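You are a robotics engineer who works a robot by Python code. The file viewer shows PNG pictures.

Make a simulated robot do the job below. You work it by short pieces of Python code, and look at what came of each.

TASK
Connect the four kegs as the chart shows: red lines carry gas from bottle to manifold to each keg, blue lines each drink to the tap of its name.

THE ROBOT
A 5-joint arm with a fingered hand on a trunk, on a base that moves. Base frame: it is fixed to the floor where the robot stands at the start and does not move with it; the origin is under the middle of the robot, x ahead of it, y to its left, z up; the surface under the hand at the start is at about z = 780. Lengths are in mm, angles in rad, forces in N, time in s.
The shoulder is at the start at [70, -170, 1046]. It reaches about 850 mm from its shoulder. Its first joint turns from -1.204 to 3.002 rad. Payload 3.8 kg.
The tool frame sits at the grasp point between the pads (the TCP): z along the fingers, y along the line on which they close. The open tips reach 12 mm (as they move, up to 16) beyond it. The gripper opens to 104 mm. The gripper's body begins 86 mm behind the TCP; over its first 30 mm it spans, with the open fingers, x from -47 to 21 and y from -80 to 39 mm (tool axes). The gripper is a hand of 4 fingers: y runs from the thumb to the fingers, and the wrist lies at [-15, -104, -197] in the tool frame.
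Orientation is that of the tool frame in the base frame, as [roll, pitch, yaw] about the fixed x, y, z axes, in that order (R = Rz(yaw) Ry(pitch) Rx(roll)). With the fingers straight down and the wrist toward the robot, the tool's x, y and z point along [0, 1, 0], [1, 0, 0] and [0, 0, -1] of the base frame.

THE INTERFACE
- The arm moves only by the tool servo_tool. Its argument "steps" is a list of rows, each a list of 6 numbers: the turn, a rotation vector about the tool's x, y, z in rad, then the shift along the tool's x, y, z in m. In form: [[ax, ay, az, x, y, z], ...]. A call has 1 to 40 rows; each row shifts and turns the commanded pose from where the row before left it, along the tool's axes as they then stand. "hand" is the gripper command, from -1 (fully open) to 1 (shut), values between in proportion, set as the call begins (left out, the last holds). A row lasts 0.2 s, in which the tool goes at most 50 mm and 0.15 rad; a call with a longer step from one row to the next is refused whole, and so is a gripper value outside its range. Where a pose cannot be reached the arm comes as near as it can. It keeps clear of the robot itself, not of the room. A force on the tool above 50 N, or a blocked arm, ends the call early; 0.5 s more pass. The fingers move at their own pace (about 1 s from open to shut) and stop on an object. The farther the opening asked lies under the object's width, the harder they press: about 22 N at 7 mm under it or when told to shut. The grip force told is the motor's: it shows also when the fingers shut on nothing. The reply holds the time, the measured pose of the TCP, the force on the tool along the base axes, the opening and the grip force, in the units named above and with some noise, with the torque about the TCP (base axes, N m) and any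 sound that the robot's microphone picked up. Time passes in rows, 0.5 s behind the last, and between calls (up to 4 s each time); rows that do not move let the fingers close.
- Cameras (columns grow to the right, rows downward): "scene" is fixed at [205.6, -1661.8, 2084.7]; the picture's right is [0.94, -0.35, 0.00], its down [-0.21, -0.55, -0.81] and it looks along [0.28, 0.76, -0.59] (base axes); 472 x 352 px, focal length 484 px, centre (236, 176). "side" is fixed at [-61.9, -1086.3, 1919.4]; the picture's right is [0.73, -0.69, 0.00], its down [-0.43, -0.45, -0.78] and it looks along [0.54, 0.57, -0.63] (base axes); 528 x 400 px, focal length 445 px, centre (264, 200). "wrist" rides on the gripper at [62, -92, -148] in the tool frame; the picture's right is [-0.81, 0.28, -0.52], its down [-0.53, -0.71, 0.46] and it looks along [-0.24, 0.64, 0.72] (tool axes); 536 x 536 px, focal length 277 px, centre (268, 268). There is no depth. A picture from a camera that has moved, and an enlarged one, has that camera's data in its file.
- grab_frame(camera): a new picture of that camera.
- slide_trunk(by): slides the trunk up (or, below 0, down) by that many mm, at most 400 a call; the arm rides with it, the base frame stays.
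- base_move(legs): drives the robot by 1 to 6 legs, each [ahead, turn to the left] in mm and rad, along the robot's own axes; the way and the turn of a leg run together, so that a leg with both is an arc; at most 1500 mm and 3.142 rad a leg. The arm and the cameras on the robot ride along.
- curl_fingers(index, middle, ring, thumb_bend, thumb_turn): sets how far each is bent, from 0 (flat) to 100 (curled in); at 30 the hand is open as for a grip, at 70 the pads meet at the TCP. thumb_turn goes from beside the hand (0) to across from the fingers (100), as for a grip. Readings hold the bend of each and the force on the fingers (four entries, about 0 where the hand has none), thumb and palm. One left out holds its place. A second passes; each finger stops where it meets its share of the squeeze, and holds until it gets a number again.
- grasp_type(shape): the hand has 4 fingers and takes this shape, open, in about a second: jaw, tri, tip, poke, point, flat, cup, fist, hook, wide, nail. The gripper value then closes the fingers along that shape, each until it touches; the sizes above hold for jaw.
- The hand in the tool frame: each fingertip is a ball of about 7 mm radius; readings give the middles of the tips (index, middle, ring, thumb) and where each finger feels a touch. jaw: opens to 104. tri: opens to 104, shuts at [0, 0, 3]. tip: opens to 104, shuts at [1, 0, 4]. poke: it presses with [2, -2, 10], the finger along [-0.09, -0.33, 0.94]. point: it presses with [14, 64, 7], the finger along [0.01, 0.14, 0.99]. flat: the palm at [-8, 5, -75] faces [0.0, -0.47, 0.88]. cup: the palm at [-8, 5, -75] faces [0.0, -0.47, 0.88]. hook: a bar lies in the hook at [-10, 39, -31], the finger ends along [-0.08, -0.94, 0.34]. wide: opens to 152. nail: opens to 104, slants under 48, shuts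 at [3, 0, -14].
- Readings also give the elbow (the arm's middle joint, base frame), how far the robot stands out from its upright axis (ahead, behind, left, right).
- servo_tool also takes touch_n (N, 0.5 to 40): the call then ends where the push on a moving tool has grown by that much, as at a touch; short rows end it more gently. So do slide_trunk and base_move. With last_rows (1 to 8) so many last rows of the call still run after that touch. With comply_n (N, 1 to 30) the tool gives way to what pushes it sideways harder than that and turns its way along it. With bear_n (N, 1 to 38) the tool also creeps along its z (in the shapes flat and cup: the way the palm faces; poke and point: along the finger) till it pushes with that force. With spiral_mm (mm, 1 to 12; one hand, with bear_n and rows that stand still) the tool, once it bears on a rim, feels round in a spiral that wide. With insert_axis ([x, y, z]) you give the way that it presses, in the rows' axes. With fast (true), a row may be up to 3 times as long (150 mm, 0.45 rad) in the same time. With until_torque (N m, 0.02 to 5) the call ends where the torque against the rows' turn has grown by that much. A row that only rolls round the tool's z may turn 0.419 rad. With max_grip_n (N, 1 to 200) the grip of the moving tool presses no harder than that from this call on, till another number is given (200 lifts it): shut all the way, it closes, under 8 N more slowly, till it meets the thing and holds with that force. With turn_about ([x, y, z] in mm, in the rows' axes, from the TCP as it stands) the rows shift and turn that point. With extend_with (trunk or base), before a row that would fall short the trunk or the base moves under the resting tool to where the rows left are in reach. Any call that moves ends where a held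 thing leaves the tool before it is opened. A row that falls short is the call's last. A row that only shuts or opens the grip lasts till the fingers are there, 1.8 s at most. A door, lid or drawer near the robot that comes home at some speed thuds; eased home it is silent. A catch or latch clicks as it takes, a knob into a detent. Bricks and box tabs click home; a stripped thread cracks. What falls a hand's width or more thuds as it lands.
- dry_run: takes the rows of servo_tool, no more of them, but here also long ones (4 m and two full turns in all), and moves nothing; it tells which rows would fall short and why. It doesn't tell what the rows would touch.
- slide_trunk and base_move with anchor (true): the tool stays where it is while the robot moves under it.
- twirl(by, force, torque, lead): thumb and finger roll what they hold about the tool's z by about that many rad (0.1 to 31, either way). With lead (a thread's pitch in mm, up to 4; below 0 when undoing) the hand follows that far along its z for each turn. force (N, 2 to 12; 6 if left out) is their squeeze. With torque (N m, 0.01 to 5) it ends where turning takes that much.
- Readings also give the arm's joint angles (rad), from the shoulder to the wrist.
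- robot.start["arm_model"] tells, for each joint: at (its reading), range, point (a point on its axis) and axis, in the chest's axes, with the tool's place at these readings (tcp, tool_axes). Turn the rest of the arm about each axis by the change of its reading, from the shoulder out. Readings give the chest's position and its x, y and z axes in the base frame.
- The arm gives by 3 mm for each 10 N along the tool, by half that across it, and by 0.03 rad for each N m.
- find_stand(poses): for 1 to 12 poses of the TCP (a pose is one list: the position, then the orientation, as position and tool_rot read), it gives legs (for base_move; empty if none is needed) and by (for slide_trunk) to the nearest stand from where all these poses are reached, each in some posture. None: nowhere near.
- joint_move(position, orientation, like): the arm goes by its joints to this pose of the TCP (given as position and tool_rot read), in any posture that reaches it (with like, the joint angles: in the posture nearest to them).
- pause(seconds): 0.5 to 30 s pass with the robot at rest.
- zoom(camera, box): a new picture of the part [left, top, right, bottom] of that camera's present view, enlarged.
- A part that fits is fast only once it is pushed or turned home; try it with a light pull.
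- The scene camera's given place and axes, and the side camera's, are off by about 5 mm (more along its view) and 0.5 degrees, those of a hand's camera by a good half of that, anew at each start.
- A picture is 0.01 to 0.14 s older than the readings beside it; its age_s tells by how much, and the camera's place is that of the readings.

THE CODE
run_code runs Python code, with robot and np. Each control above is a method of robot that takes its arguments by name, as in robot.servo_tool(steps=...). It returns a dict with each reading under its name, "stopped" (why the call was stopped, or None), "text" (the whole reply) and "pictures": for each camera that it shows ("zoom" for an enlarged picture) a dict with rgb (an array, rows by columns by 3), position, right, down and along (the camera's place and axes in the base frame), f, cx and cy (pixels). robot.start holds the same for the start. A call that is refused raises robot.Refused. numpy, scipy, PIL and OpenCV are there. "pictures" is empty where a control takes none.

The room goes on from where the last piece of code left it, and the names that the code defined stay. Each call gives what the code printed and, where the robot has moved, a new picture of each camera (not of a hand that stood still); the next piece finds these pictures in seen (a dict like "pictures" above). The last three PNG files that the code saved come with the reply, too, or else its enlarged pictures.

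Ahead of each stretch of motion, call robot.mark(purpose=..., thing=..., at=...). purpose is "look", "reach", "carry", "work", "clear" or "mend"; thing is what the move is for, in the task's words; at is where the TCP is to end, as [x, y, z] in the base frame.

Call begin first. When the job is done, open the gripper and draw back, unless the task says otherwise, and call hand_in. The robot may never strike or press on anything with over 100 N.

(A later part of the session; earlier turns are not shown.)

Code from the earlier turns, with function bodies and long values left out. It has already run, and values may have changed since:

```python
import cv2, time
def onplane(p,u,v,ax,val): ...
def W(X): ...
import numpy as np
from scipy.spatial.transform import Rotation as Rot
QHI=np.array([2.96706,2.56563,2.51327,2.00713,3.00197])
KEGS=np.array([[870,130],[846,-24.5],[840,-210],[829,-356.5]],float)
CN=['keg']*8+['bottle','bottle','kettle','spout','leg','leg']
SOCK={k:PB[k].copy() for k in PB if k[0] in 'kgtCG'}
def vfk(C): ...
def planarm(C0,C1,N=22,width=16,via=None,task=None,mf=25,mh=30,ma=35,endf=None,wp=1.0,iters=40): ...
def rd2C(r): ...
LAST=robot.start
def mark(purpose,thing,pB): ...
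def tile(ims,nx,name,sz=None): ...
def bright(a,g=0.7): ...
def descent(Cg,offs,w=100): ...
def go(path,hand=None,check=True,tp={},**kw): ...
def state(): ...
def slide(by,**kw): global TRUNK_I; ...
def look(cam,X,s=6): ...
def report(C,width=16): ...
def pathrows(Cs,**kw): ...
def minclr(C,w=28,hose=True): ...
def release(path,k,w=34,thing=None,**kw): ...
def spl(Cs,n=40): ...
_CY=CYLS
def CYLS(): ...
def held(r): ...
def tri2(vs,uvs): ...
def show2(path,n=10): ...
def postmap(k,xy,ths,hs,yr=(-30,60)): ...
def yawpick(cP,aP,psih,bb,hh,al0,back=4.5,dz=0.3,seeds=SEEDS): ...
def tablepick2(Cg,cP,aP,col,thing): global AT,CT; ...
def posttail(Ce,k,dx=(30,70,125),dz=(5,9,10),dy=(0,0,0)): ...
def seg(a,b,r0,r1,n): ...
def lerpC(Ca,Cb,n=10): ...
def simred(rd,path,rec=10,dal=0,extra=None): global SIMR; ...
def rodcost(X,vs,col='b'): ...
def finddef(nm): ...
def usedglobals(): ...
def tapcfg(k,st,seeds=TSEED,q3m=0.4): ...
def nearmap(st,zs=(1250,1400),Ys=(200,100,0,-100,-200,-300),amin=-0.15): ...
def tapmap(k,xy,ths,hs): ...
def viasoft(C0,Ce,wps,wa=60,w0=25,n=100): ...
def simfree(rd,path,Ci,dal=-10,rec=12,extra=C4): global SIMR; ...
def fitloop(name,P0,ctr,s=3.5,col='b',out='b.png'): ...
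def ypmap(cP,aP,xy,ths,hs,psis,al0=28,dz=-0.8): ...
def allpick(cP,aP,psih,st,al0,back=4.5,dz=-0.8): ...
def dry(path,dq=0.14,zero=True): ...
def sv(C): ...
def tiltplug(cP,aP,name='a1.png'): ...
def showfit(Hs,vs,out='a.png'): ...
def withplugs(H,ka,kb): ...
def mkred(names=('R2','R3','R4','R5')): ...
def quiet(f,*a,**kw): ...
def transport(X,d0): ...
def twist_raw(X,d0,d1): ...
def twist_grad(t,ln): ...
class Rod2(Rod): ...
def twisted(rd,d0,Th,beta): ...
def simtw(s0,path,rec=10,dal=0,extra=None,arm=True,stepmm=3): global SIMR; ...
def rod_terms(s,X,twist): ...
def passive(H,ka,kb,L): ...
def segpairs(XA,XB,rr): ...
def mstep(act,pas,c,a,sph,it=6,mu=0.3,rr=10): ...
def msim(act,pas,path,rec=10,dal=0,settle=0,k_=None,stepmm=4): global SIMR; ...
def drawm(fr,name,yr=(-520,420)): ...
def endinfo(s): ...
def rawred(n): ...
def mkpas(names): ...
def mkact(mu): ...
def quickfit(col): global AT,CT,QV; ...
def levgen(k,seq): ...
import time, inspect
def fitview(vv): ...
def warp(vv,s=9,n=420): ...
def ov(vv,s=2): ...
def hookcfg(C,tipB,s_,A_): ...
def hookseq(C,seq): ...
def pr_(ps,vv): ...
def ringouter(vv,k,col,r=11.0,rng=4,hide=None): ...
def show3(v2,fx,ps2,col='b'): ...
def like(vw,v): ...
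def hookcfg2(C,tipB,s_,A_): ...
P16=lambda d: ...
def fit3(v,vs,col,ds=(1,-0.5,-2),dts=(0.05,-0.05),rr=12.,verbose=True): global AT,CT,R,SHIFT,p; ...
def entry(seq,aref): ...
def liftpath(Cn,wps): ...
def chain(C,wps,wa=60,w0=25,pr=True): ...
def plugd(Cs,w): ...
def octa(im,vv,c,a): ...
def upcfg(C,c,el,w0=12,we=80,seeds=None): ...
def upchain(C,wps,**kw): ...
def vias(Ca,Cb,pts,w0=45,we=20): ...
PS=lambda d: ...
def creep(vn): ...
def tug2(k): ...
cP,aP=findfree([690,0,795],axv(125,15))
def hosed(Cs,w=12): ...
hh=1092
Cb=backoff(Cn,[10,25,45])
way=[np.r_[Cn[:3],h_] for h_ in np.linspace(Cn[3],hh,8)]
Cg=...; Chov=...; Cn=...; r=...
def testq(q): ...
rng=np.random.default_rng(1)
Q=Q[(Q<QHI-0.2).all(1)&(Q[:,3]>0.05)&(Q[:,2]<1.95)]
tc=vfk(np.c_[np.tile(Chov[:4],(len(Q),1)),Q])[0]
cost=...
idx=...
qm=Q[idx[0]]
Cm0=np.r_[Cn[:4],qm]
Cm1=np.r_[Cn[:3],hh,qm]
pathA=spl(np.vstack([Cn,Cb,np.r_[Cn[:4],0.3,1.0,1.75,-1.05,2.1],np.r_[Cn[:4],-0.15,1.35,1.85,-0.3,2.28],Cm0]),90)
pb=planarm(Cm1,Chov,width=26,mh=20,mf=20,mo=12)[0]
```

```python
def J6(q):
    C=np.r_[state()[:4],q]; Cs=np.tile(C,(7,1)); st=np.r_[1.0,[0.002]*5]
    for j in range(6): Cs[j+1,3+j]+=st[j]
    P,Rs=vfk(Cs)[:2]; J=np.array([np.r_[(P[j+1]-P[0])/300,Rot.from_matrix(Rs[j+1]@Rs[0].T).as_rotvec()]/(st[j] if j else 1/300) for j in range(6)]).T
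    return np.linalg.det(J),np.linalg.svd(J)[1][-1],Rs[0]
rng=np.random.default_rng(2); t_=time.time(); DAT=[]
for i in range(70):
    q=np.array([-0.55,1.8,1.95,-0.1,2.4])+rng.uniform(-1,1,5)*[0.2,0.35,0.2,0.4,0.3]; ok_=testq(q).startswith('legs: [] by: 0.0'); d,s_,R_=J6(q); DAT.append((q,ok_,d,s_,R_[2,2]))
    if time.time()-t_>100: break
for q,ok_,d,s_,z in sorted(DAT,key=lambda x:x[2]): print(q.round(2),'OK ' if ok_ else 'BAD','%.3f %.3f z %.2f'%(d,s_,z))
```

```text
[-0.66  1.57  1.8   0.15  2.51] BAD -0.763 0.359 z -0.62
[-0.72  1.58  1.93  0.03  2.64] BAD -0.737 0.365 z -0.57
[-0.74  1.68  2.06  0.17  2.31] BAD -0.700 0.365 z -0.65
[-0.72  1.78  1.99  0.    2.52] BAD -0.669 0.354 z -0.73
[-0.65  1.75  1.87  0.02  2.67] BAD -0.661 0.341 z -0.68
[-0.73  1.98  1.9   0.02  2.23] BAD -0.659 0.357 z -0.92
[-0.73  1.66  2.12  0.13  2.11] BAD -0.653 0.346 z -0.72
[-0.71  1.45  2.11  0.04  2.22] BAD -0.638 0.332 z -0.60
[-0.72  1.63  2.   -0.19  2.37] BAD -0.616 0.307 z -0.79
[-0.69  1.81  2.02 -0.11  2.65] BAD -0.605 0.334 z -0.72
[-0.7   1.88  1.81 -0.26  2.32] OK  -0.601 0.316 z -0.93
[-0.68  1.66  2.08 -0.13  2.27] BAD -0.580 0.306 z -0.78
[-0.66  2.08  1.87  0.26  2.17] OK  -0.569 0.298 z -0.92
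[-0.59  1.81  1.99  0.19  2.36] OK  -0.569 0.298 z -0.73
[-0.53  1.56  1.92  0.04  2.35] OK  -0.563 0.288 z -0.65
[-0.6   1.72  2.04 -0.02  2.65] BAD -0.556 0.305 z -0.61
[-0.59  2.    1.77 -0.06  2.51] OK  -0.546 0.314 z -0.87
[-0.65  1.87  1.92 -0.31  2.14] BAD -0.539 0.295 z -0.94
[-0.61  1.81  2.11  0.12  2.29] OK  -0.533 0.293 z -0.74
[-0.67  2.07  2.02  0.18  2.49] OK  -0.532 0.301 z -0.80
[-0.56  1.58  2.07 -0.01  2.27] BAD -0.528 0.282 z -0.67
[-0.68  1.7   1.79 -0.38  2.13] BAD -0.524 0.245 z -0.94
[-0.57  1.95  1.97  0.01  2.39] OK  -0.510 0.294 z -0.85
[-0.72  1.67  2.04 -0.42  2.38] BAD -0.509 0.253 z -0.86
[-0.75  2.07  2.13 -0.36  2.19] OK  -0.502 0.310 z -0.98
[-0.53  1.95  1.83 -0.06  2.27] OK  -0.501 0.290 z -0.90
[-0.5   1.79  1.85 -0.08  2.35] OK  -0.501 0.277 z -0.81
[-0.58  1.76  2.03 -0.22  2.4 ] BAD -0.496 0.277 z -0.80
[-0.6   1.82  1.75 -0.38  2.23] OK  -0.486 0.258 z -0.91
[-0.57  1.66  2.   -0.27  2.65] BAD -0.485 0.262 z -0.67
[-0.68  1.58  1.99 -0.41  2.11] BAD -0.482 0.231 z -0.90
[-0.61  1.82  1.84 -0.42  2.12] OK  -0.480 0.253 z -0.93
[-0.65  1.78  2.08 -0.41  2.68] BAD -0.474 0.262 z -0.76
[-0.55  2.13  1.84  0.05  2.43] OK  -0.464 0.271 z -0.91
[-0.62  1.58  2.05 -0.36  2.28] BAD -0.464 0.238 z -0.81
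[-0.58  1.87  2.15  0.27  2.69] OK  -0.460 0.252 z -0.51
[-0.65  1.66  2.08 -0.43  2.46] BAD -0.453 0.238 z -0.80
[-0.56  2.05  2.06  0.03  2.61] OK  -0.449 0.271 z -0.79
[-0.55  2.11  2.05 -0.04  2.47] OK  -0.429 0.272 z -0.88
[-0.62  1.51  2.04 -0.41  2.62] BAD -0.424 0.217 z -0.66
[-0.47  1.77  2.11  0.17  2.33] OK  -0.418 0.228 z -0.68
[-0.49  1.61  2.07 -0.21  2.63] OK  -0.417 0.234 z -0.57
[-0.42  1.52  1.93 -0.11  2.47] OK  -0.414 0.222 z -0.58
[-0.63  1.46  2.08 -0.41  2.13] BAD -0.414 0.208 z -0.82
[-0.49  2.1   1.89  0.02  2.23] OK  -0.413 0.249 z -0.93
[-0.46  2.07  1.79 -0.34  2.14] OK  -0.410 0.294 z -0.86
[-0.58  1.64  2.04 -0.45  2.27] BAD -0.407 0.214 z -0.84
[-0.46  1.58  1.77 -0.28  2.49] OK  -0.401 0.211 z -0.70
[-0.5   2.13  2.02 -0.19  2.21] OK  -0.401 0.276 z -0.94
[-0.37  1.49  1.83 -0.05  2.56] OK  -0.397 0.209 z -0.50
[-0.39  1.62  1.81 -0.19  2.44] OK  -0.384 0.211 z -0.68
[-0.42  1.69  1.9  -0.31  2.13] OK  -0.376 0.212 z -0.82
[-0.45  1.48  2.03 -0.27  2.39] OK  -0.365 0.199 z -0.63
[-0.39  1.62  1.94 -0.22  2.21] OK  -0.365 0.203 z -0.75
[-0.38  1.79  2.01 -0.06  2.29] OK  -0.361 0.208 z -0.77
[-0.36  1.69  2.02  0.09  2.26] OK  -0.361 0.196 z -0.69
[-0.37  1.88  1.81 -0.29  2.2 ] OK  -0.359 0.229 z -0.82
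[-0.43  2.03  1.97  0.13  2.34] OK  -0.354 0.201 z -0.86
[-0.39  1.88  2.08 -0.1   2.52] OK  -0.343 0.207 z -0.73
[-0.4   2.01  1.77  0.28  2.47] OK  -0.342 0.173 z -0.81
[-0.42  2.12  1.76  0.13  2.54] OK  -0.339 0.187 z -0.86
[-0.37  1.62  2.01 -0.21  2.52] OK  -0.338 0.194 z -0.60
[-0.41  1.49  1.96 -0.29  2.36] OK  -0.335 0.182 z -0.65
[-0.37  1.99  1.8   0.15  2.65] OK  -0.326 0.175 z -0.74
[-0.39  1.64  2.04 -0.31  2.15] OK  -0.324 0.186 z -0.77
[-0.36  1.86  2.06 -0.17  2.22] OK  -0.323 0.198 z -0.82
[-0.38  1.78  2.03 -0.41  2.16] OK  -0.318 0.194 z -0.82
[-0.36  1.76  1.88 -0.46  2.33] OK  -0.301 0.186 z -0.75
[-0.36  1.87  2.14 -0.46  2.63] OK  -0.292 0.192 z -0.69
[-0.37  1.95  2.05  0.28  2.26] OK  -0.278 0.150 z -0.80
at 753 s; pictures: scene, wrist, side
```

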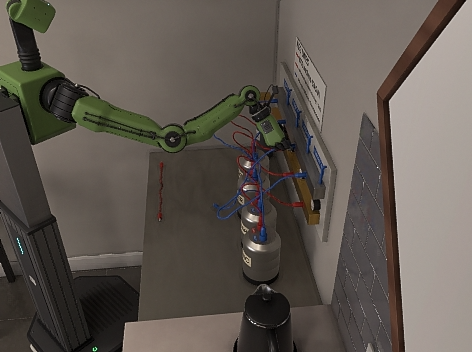

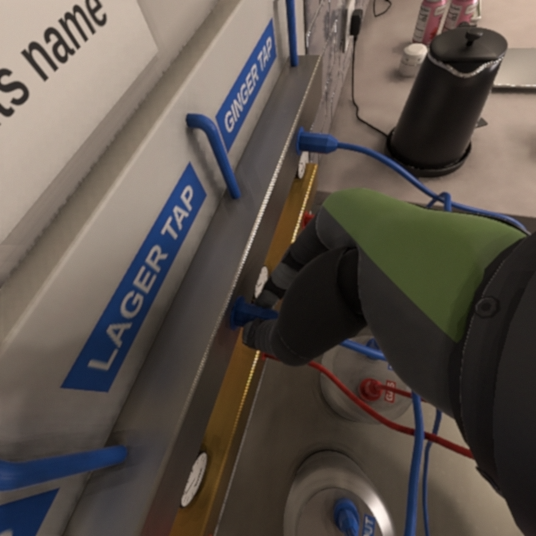

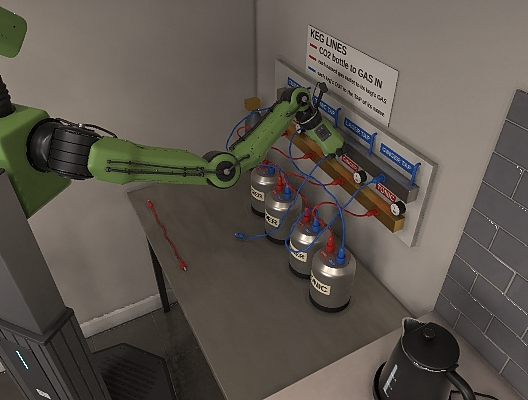

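```python
rng=np.random.default_rng(1); Q=np.array([-0.5,2.0,1.98,-0.05,2.4])+rng.normal(0,0.13,(5000,5)); Q=Q[(Q<QHI-0.2).all(1)&(Q[:,1]>1.98)&(Q[:,0]>-0.6)]
tc=vfk(np.c_[np.tile(Chov[:4],(len(Q),1)),Q])[0]; cost=np.linalg.norm(Q-Cb[-1][4:],axis=1)+1.3*np.linalg.norm(Q-Chov[4:],axis=1)+np.linalg.norm(tc-vfk(Chov)[0],axis=1)/200; idx=np.argsort(cost)
for s_ in way[::-1]: idx=idx[minclr(np.c_[np.tile(s_,(len(idx),1)),Q[idx]],28)>38]
qm=Q[idx[0]]; print(qm.round(2),tc[idx[0]].round(),testq(qm))
Cm0=np.r_[Cn[:4],qm]; Cm1=np.r_[Cn[:3],hh,qm]
pathA=spl(np.vstack([Cn,Cb,np.r_[Cn[:4],0.3,1.0,1.75,-1.15,2.1],np.r_[Cn[:4],-0.15,1.42,1.88,-0.48,2.28],Cm0]),90); print(report(pathA[8:],28),min(sv(C) for C in pathA),[dry(pathA,dq=x)[:40] for x in (0.14,0.13,0.12,0.11)]); show2(pathA,8)
pb=planarm(Cm1,Chov,width=26,mh=20,mf=20,mo=12)[0]; print(report(pb,26),min(sv(C) for C in pb)); print([testq(C[4:])[:9] for C in list(pb[::4])+list(lerpC(Chov,Cg,4))],Chov[4:].round(2))
```

```text
[-0.52  2.04  2.21 -0.31  2.42] [618.  72. 883.] legs: [] by: 0.0
fing 52@0 hand 109@0 arm 199@0 body 393@0 self 233@19 cam 90@81 hose 47@0 jlim 0.17 0.21449408496264155 ['would fall short: row 23 (row 23: the ar', 'would fall short: row 23 (row 23: the ar', 'would fall short: row 23 (row 23: the ar', 'would fall short: row 23 (row 23: the ar']
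[ 946. -185. 1205.] [ 1.    0.08 -0.06] [ 0.93  0.8   1.03 -1.6   1.94] y [ 0.05 -0.96 -0.28] clr 10
[ 901. -200. 1265.] [ 1.    0.05 -0.03] [ 0.85  0.88  1.35 -1.84  1.93] y [ 0.05 -0.98 -0.18] clr 66
[ 907. -156. 1266.] [0.92 0.32 0.22] [ 0.56  0.93  1.62 -1.54  2.01] y [ 0.32 -0.95  0.02] clr 60
[ 887.  -83. 1246.] [0.63 0.69 0.37] [ 0.23  1.03  1.78 -1.04  2.13] y [ 0.66 -0.72  0.22] clr 66
[ 851.  -44. 1241.] [0.33 0.88 0.33] [ 0.01  1.21  1.83 -0.69  2.21] y [ 0.82 -0.44  0.36] clr 69
[ 803.   -7. 1241.] [0.04 0.99 0.16] [-0.18  1.47  1.9  -0.45  2.29] y [ 0.9  -0.11  0.43] clr 78
[ 725.   42. 1219.] [-0.24  0.97 -0.06] [-0.35  1.75  2.03 -0.34  2.36] y [0.89 0.24 0.37] clr 87
[ 617.   74. 1170.] [-0.51  0.82 -0.25] [-0.52  2.04  2.21 -0.31  2.42] y [0.81 0.56 0.18] clr 93
fing 32@21 hand 31@21 arm 137@21 body 261@0 self 251@0 cam 90@21 hose 22@21 jlim 0.31 0.35267261384730314
['legs: [] ', 'legs: [] ', 'legs: [] ', 'legs: [] ', 'legs: [] ', 'legs: [] ', 'legs: [] ', 'legs: [] ', 'legs: [] ', 'legs: [] '] [-0.66  2.    1.97 -0.26  2.52]
at 753 s; pictures: scene, wrist, side
```

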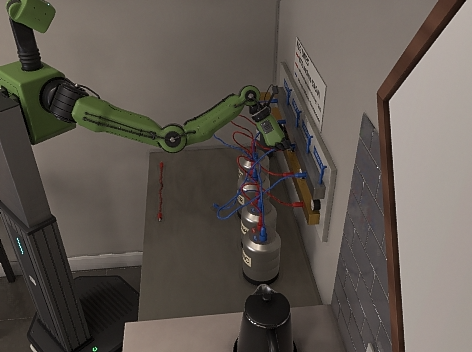

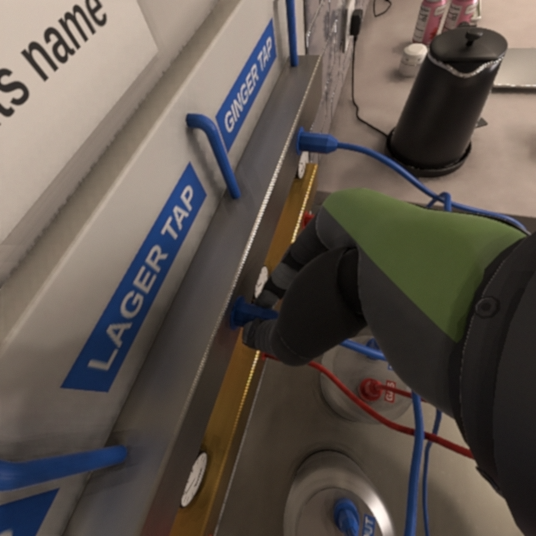

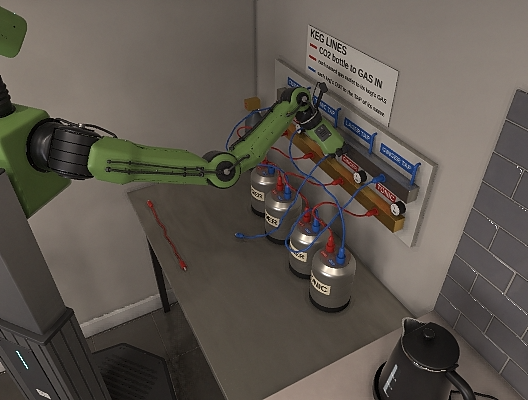

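```python
rows,Ct_=pathrows(pathA,dq=0.13); d=robot.dry_run(steps=[[0.]*6]+rows); print(len(rows),d['text'][:600]); print(Ct_[-6:,4:].round(2))
for hh_ in (1020,1040,1060,1080,1100):
    for ps_ in (106,112,118):
        print(hh_,ps_,[(C[4:].round(2).tolist(),round(al),round(ro,1)) for C,al,ro in allpick(cP,aP,ps_,np.r_[Cn[:3],hh_],24,back=4,dz=-0.3) if abs(ro)<12 and 5<al<50])
```

```text
24 would fall short: row 23 (row 23: the arm can't take that pose from this posture; short by 23.0 mm and 0.07 rad; no clear posture reaches the last pose from here; with extend_with the robot looks for a place from which the rows are in reach)
fingertips at the last pose, as now bent (base frame): [[627.0, -79.0, 1172.0], [618.0, -122.0, 1221.0], [622.0, -139.0, 1220.0], [605.0, -88.0, 1170.0]]
[[-0.31  1.68  1.99 -0.36  2.34]
 [-0.37  1.77  2.04 -0.34  2.36]
 [-0.42  1.86  2.1  -0.32  2.38]
 [-0.47  1.95  2.15 -0.32  2.4 ]
 [-0.5   2.01  2.19 -0.31  2.41]
 [-0.52  2.04  2.21 -0.31  2.42]]
1020 106 []
1020 112 [([-0.53, 1.8, 1.79, 0.19, 2.63], 48, np.float64(0.8))]
1020 118 [([-0.57, 1.91, 1.76, 0.24, 2.58], 41, np.float64(0.2))]
1040 106 [([-0.56, 1.77, 1.87, -0.02, 2.62], 45, np.float64(-0.5))]
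1040 112 [([-0.59, 1.88, 1.83, 0.06, 2.58], 40, np.float64(-0.5))]
1040 118 [([-0.62, 1.97, 1.8, 0.12, 2.54], 34, np.float64(-0.4))]
1060 106 [([-0.65, 1.94, 1.93, -0.2, 2.62], 34, np.float64(-1.9))]
1060 112 [([-0.67, 1.99, 1.88, -0.08, 2.58], 31, np.float64(-1.0))]
1060 118 [([-0.69, 2.05, 1.83, 0.0, 2.52], 27, np.float64(-0.4))]
1080 106 [([-0.75, 2.09, 1.94, -0.28, 2.69], 26, np.float64(-0.5))]
1080 112 []
1080 118 [([-0.76, 2.15, 1.85, -0.09, 2.54], 21, np.float64(0.5))]
1100 106 [([-0.84, 2.2, 1.92, -0.33, 2.75], 21, np.float64(0.6))]
1100 112 []
1100 118 [([-0.84, 2.24, 1.85, -0.17, 2.57], 15, np.float64(1.7))]
at 753 s; pictures: scene, wrist, side
```

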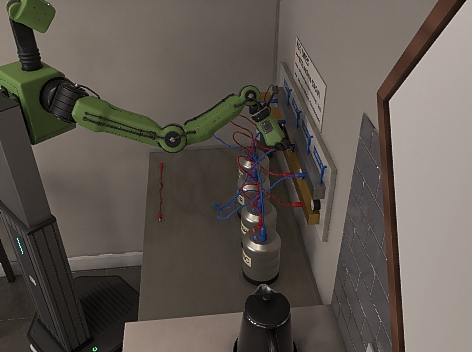

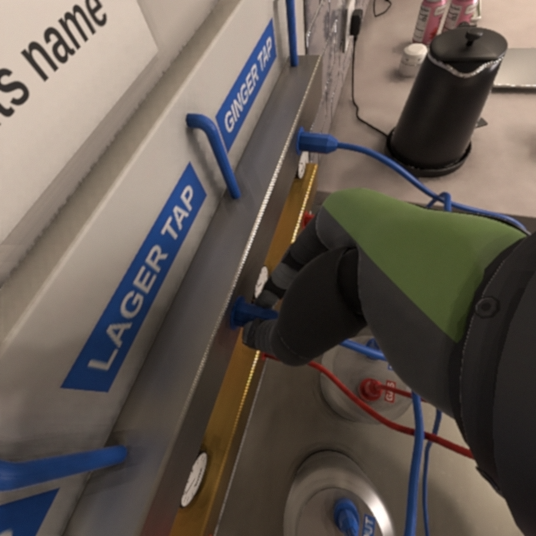

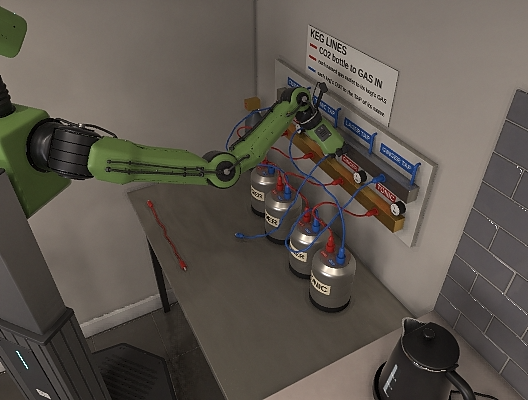

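```python
def dry2(path,**kw):
    rows,Ct=pathrows(path,**kw); return 'every row is in reach' in robot.dry_run(steps=([[0.]*6]+rows)[:40])['text']
RESV=[]
for qm_,v1,v2_ in (([-0.48,1.54,1.6,0.81,2.38],[0.4,0.92,1.62,-1.05,2.05],[-0.1,1.22,1.66,-0.02,2.22]),
                 ([-0.5,1.95,1.85,0.35,2.35],[0.35,0.98,1.65,-1.1,2.05],[-0.1,1.4,1.7,-0.2,2.22]),
                 ([-0.52,2.05,1.95,0.1,2.4],[0.35,0.98,1.65,-1.15,2.05],[-0.1,1.45,1.72,-0.3,2.22]),
                 ([-0.52,2.1,2.05,-0.1,2.4],[0.35,0.98,1.7,-1.15,2.05],[-0.1,1.5,1.75,-0.4,2.22])):
    Cm0=np.r_[Cn[:4],qm_]; Cm1=np.r_[Cn[:3],hh,qm_]; pA=spl(np.vstack([Cn,Cb,np.r_[Cn[:4],v1],np.r_[Cn[:4],v2_],Cm0]),90)
    print(qm_,vfk(Cm1)[0][0].round(),'slide clr %.0f'%minclr(lerpC(Cm0,Cm1,12),28).min(),report(pA[8:],28),[dry2(pA,dq=x,v=y) for x,y in ((0.14,45),(0.13,42),(0.12,38),(0.11,35))],[testq(C[4:]).startswith('legs: [] by: 0.0') for C in lerpC(Cm1,Chov,7)]); RESV.append((Cm0,Cm1,pA))
```

```text
[-0.48, 1.54, 1.6, 0.81, 2.38] [637. -25. 875.] slide clr 28 fing 33@25 hand 94@29 arm 201@0 body 393@0 self 228@24 cam 86@81 hose 26@57 jlim 0.17 [True, True, True, True] [True, True, True, True, True, False, True]
[-0.5, 1.95, 1.85, 0.35, 2.35] [647.  42. 898.] slide clr 14 fing 37@23 hand 102@29 arm 202@0 body 393@0 self 232@18 cam 90@81 hose 40@22 jlim 0.17 [True, True, True, True] [True, True, True, True, True, True, True]
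[-0.52, 2.05, 1.95, 0.1, 2.4] [654.  58. 893.] slide clr 8 fing 35@22 hand 104@29 arm 201@0 body 393@0 self 232@17 cam 90@81 hose 33@23 jlim 0.18 [True, True, False, True] [True, True, True, True, True, True, True]
[-0.52, 2.1, 2.05, -0.1, 2.4] [650.  68. 893.] slide clr 11 fing 48@22 hand 110@0 arm 201@0 body 393@0 self 231@18 cam 90@81 hose 49@0 jlim 0.17 [True, False, False, False] [True, True, True, True, True, True, True]
at 753 s; pictures: scene, wrist, side
```

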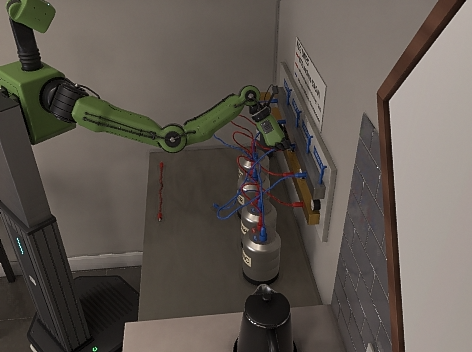

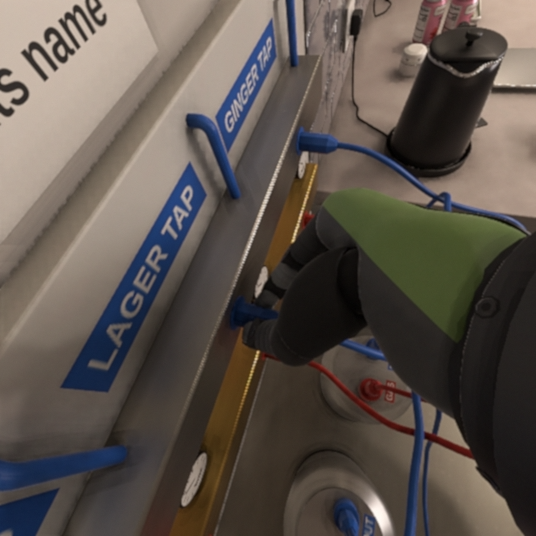

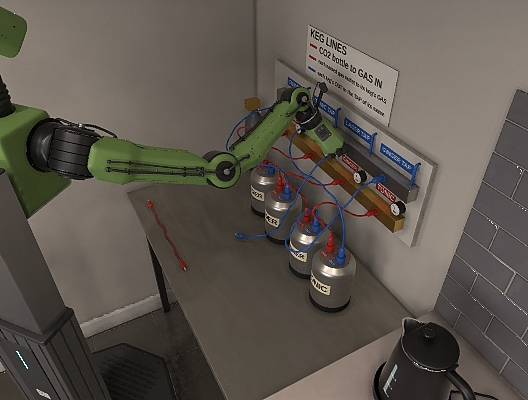

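```python
for qm_ in ([-0.5,1.95,1.88,0.45,2.33],[-0.52,1.95,1.9,0.42,2.3]):
    Cm0=np.r_[Cn[:4],qm_]; Cm1=np.r_[Cn[:3],hh,qm_]; pA=spl(np.vstack([Cn,Cb,np.r_[Cn[:4],0.35,0.98,1.65,-1.1,2.05],np.r_[Cn[:4],-0.1,1.4,1.7,-0.17,2.22],Cm0]),90)
    print(qm_,vfk(Cm1)[0][0].round(),'slide clr %.0f'%minclr(lerpC(Cm0,Cm1,12),28).min(),hosed(lerpC(Cm0,Cm1,20),28),report(pA[8:],28),[dry2(pA,dq=x,v=y) for x,y in ((0.14,45),(0.13,42),(0.12,38))],report(lerpC(Cm1,Chov,12),28))
```

```text
[-0.5, 1.95, 1.88, 0.45, 2.33] [611.  45. 900.] slide clr 32  B4 15(s32) plug 211 fing 37@22 hand 102@28 arm 203@0 body 393@0 self 232@17 cam 90@81 hose 40@21 jlim 0.17 [True, True, True] fing 32@11 hand 31@11 arm 117@0 body 261@0 self 255@11 cam 90@11 hose 22@11 jlim 0.48
[-0.52, 1.95, 1.9, 0.42, 2.3] [606.  44. 890.] slide clr 35  B4 19(s32) plug 215 fing 37@22 hand 102@28 arm 204@0 body 393@0 self 232@17 cam 90@81 hose 40@21 jlim 0.17 [True, True, True] fing 32@11 hand 31@11 arm 120@0 body 261@0 self 255@11 cam 90@11 hose 22@11 jlim 0.48
at 753 s; pictures: scene, wrist, side
```

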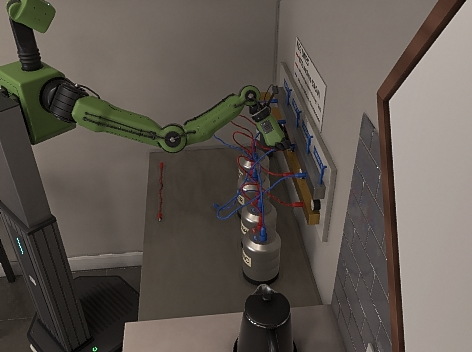

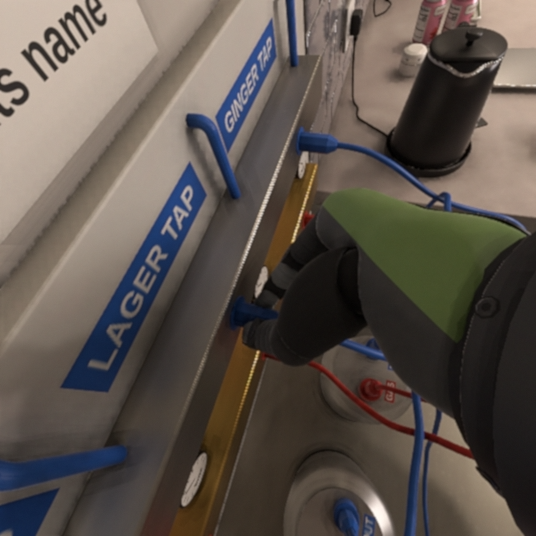

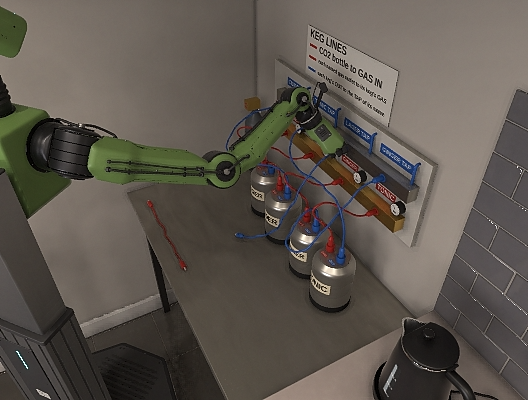

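```python
r=release(pA,'tL',w=28,dq=0.14)
if held(r) and np.abs(rd2C(r)-Cm0)[4:].max()<0.06:
    mark('reach','the free plug of the Lager drink line',vfk(Chov)[0][0])
    r=slide(hh-state()[3])
    if not r['stopped']:
        Cn=state(); Cg=yawpick(cP,aP,110,Cn[:3],Cn[3],22,back=4,dz=-0.3)[1]; Chov=descent(Cg,[np.array([-3,6,30.])])[0]
        vz=[look(cm,cP,10) for cm in ('side','scene')]; vw0=look('wrist',cP,5)
        pb=lerpC(Cn,Chov,20); print(report(pb,26)); r=go(pb)
        vw=look('wrist',cP,5); tile([bright(x['rgb']) for x in [vw0,vw]+vz],2,'a.png')
```

```text
t 760.3 stop None | p [ 605.7   44.4 1179.3] F [ 0.6 -0.5 -0.4] T [0.0, 0.0, -0.04] w 28.4 gf 0.1 | base [ 75.7 -48.5] 39.81 h 1382.0 q [-0.522  1.944  1.904  0.414  2.293] | model err [0.  0.2 1.4] [ 0.001  0.    -0.001]
    {"joints allow a turn about the tool's z of": [0.0, 0.0]}
   rows 27 dq [ 0.145 -0.002 -0.006  0.004 -0.006 -0.007]
t 764.2 stop None | p [605.6  44.7 888.3] F [-0.1 -0.3 -0.3] T [-0.01, 0.0, 0.0] w 28.4 gf 0.1 | base [ 74.2 -47.9] 39.81 h 1089.8 q [-0.518  1.95   1.899  0.428  2.3  ] | model err [ 1.5 -0.2 -0.4] [ 0.    -0.001 -0.   ]
fing -49@12 hand -1@14 arm -6@19 body 258@0 self 169@19 cam 90@0 hose 7@17 jlim 0.12
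t 768.2 stop stopped in row 18: the arm was blocked; the commanded pose is now the measured one | p [759.5 -26.  845.1] F [-0.3 -1.   0.6] T [-0.01, -0.02, -0.04] w 29.1 gf 0.0 | base [ 75.1 -47.4] 39.82 h 1091.9 q [ 0.281  0.67   2.028 -1.525  0.515] | model err [-0.4 -0.3  0.6] [0.    0.    0.002]
    {"joints allow a turn about the tool's z of": [0.0, 0.0], 'the forearm leant on something, up to 21 N': '', 'stops so far': 1, 'stopped in row 18': 'the arm was blocked; the commanded pose is now the measured one'}
   rows 20 miss [ 64.  -49.1  15.1] [  6.78 -16.29  -6.84] dq [ 2.369 -0.157  0.238 -0.013  0.358  0.321]
at 768 s; pictures: scene, wrist, side, a.png
```

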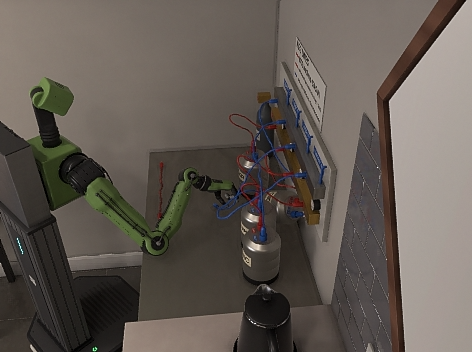

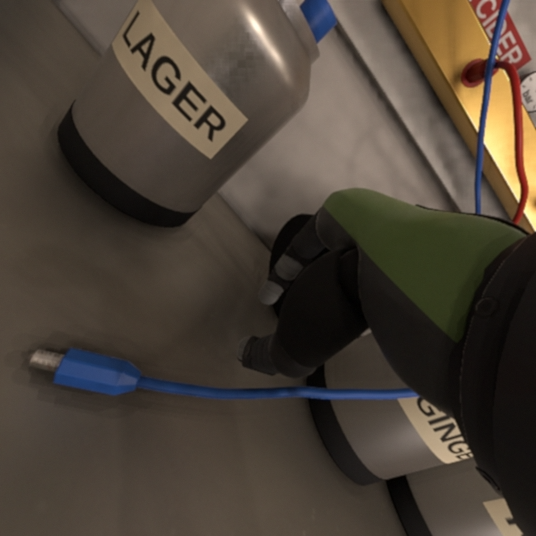

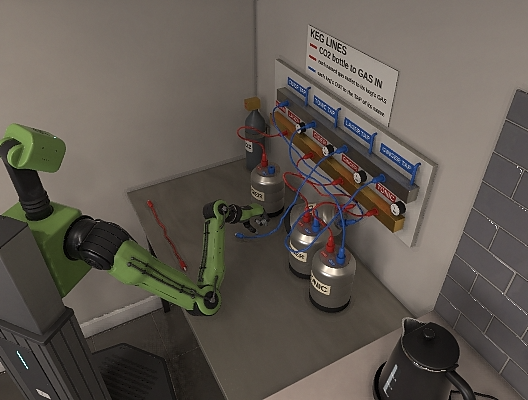

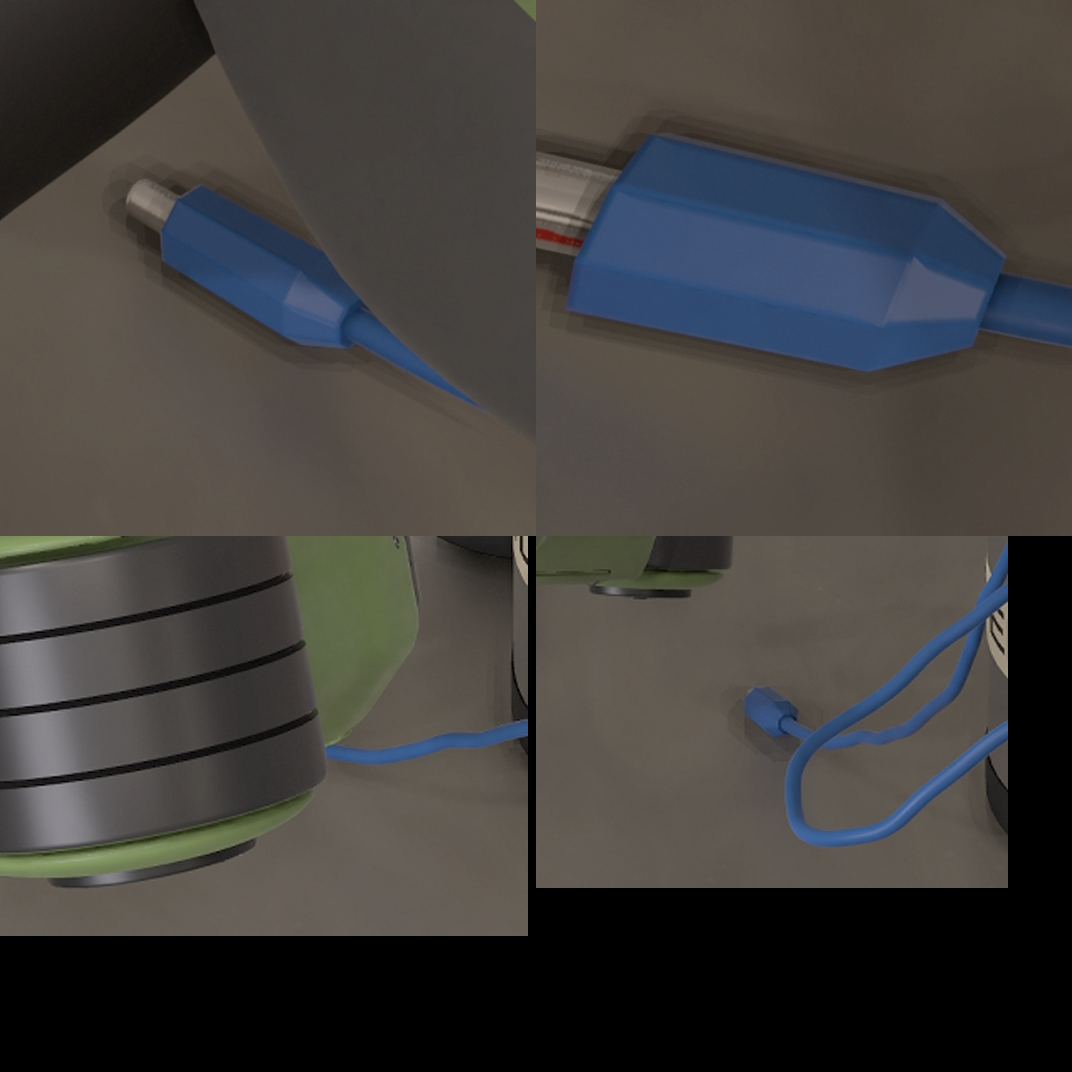

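```python
print(LAST['text'][:1500])
X=np.array([880,-80,920.]); vh=[look(cm,X,3.5) for cm in ('side','scene')]
tile([cv2.resize(bright(x['rgb']),None,fx=1.5,fy=1.5,interpolation=cv2.INTER_CUBIC) for x in vh],2,'a.png')
vz=[look(cm,np.array([930,-110,900.]),7) for cm in ('side','scene')]
tile([cv2.resize(bright(x['rgb']),None,fx=1.5,fy=1.5,interpolation=cv2.INTER_CUBIC) for x in vz],2,'b.png')
```

```text
time_s: 768.2
position: [728.4, -216.7, 845.1]
tool_rot: [2.787, 0.222, 1.459]
ft_force: [-0.5, -0.9, 0.6]
ft_torque: [-0.01, -0.02, -0.04]
grip_width: 29.1
gripper_force: 0.0
shape: tip
bend: [59.0, 93.0, 95.0, 58.0, 100.0]
finger forces: [0.0, 0.0, 0.0, 0.0, 0.0, 0.0]
fingertips: [[-0.4, 21.0, 4.0], [-7.9, -3.0, -47.8], [-25.6, -6.7, -55.1], [0.3, -22.4, 3.0]]
joint angles: [0.281, 0.67, 0.0, 2.028, 0.0, -1.525, 0.515]
elbow: [376.1, -338.5, 844.6]
joints allow a turn about the tool's z of: [0.0, 0.0]
the forearm leant on something, up to 21 N
trunk travel left (down, up): [-545.0, 395.0]
robot x, y, heading: [60.1, -64.1, 0.439]
stands out: [579.0, 272.0, 309.0, 460.0]
chest position: [60.7, -64.8, 1091.9]
chest axes: [[0.9047, 0.426, 0.0004], [-0.426, 0.9047, 0.0], [-0.0003, -0.0002, 1.0]]
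stops so far: 1
stopped in row 18: the arm was blocked; the commanded pose is now the measured one
at 768 s; pictures: a.png, b.png
```

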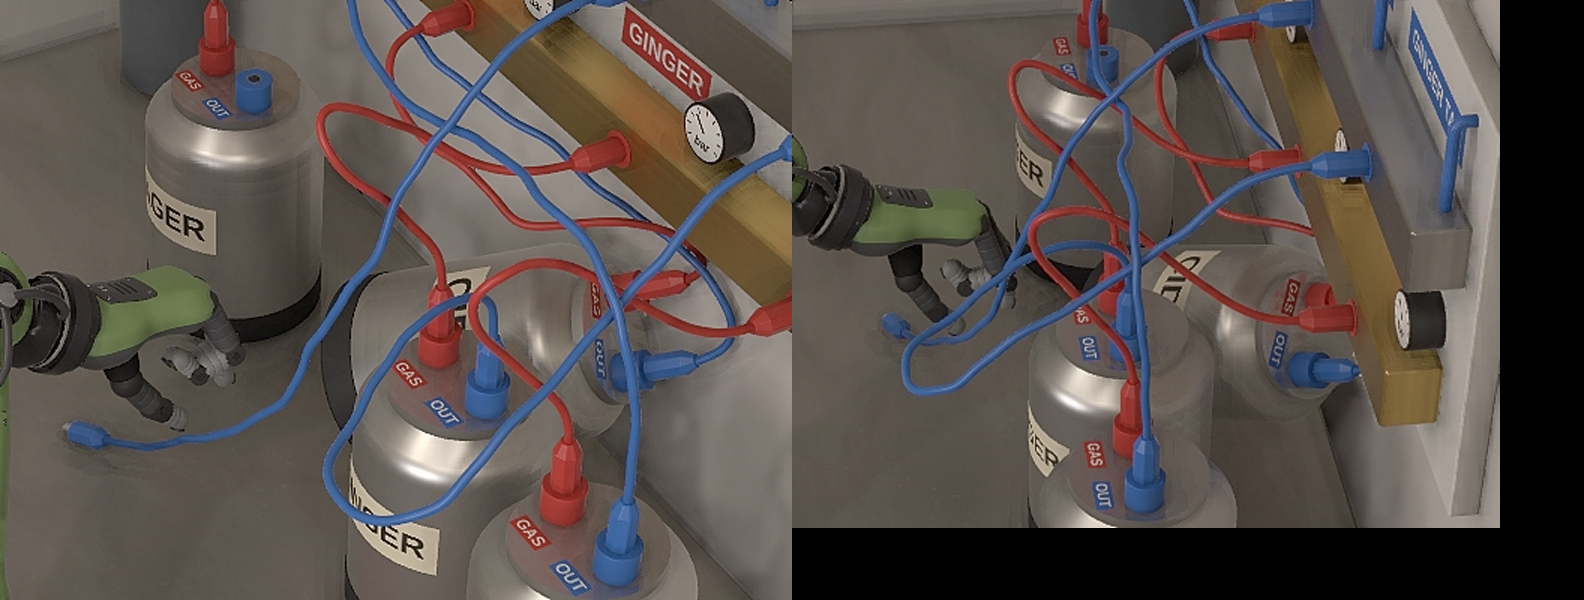

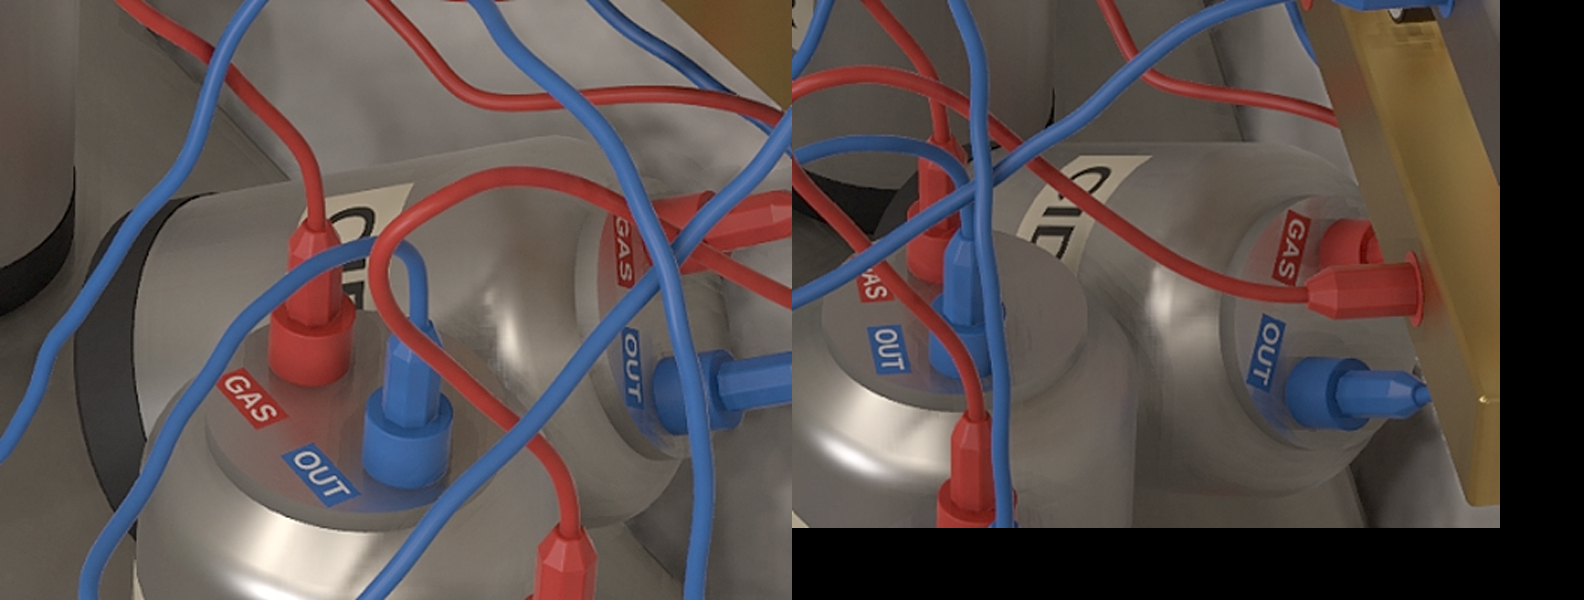

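```python
print(KEGS,{k_:SOCK[k_].round(1) for k_ in SOCK if k_[0]=='k'})
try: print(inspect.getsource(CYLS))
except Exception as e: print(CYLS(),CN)
va=[look(cm,np.array([985,-150,905.]),11) for cm in ('side','scene')]
vb=[look(cm,np.array([865,-50,830.]),9) for cm in ('side','scene')]
vw=look('wrist',np.array([865,-50,830.]),1)
tile([cv2.resize(bright(x['rgb']),None,fx=1.5,fy=1.5,interpolation=cv2.INTER_CUBIC) for x in va],2,'a.png')
tile([cv2.resize(bright(x['rgb']),None,fx=1.5,fy=1.5,interpolation=cv2.INTER_CUBIC) for x in vb],2,'b.png')
```

```text
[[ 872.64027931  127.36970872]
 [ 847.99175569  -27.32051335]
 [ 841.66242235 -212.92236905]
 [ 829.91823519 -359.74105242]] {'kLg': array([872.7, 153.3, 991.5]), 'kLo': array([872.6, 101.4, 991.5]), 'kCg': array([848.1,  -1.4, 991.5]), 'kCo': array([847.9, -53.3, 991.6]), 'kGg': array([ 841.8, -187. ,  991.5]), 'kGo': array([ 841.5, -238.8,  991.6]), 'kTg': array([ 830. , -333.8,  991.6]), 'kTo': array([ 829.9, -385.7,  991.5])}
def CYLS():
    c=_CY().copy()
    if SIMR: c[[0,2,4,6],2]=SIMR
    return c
at 768 s; pictures: a.png, b.png
```

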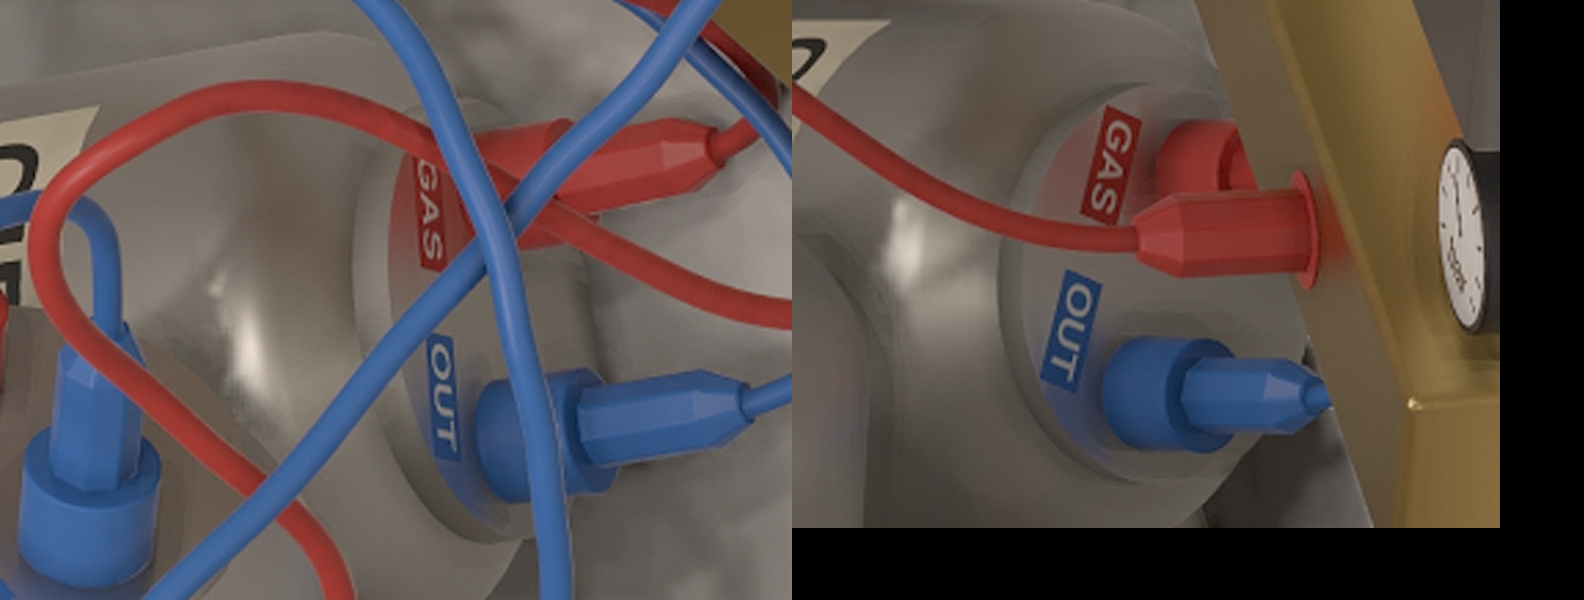

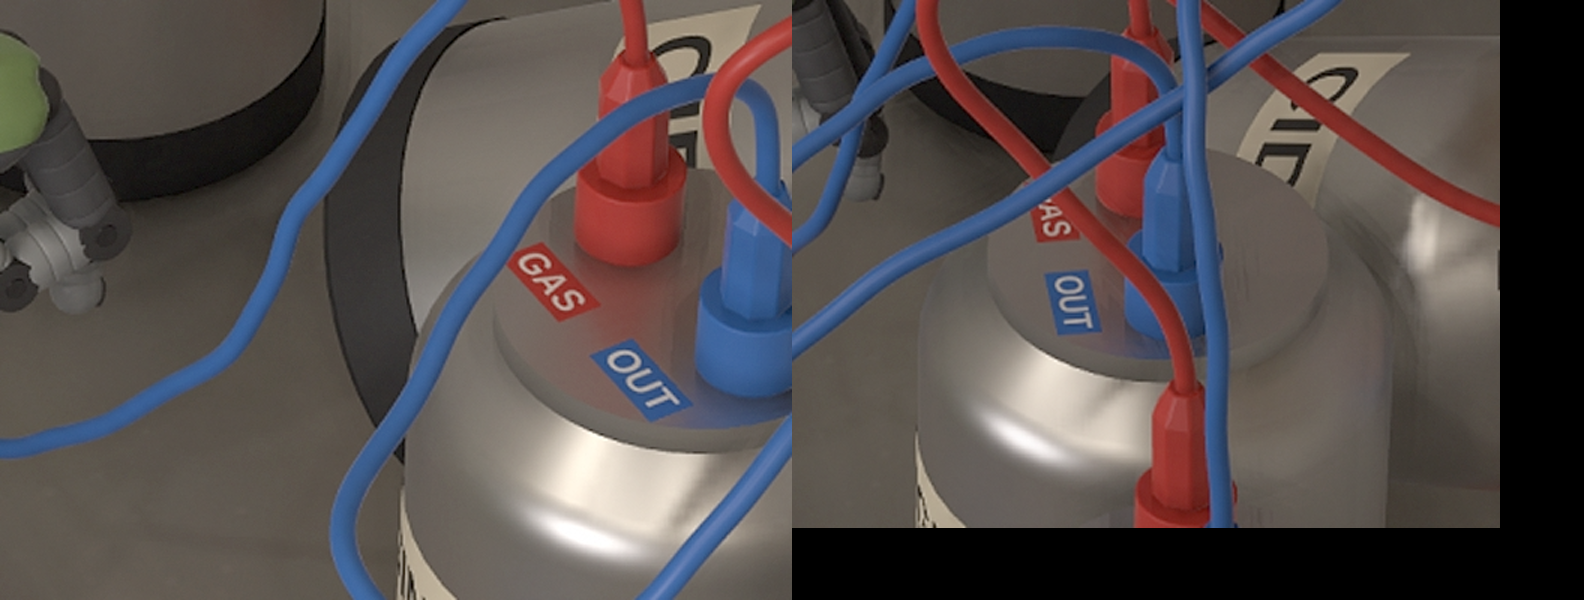

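```python
print(_CY(),CN)
T2=lambda vs_,a_,b_:tri2(vs_,[np.array(a_)/1.5,np.array(b_)/1.5])
gOUT=T2(vb,(641,381),(282,302)); gGAS=onplane(vb[0],552/1.5,283/1.5,2,gOUT[2]); gtail=T2(vb,(636,55),(349,32))
print('Ginger labels',gOUT.round(1),gGAS.round(1),'GAS plug tail',gtail.round(1))
oT=T2(va,(748,402),(522,395)); oP=T2(va,(592,430),(411,396)); lO=T2(va,(443,398),(280,331)); lG=T2(va,(430,210),(320,165))
print(oT.round(1),oP.round(1),lO.round(1),lG.round(1),np.linalg.norm(oT-oP),np.linalg.norm(lO-lG))
cG=np.r_[KEGS[2],780.5]; print((gOUT-cG).round(1),(gGAS-cG).round(1))
```

```text
[[ 872.64027931  127.36970872   67.          780.          950.        ]
 [ 872.64027931  127.36970872   50.          780.          972.        ]
 [ 847.99175569  -27.32051335   67.          780.          950.        ]
 [ 847.99175569  -27.32051335   50.          780.          972.        ]
 [ 841.66242235 -212.92236905   67.          780.          950.        ]
 [ 841.66242235 -212.92236905   50.          780.          972.        ]
 [ 829.91823519 -359.74105242   67.          780.          950.        ]
 [ 829.91823519 -359.74105242   50.          780.          972.        ]
 [ 958.          410.           43.          780.         1020.        ]
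 [ 958.          410.           22.          780.         1070.        ]
 [ 780.         -745.           92.          880.         1120.        ]
 [ 781.         -675.           25.         1030.         1085.        ]
 [ 447.          449.           28.            0.          750.        ]
 [ 447.         -545.           28.            0.          750.        ]] ['keg', 'keg', 'keg', 'keg', 'keg', 'keg', 'keg', 'keg', 'bottle', 'bottle', 'kettle', 'spout', 'leg', 'leg']
Ginger labels [ 815.5 -232.9  971.3] [ 815.3 -194.5  971.3] GAS plug tail [ 839.2 -188.  1026.5]
[1001.5 -242.1  940.8] [ 982.8 -218.6  922.7] [ 955.3 -203.8  931.8] [ 968.3 -176.9  956.8] 35.02257817931266 38.99554946312876
[-26.2 -20.  190.8] [-26.4  18.4 190.8]
at 768 s; pictures: none, as the robot has not moved
```

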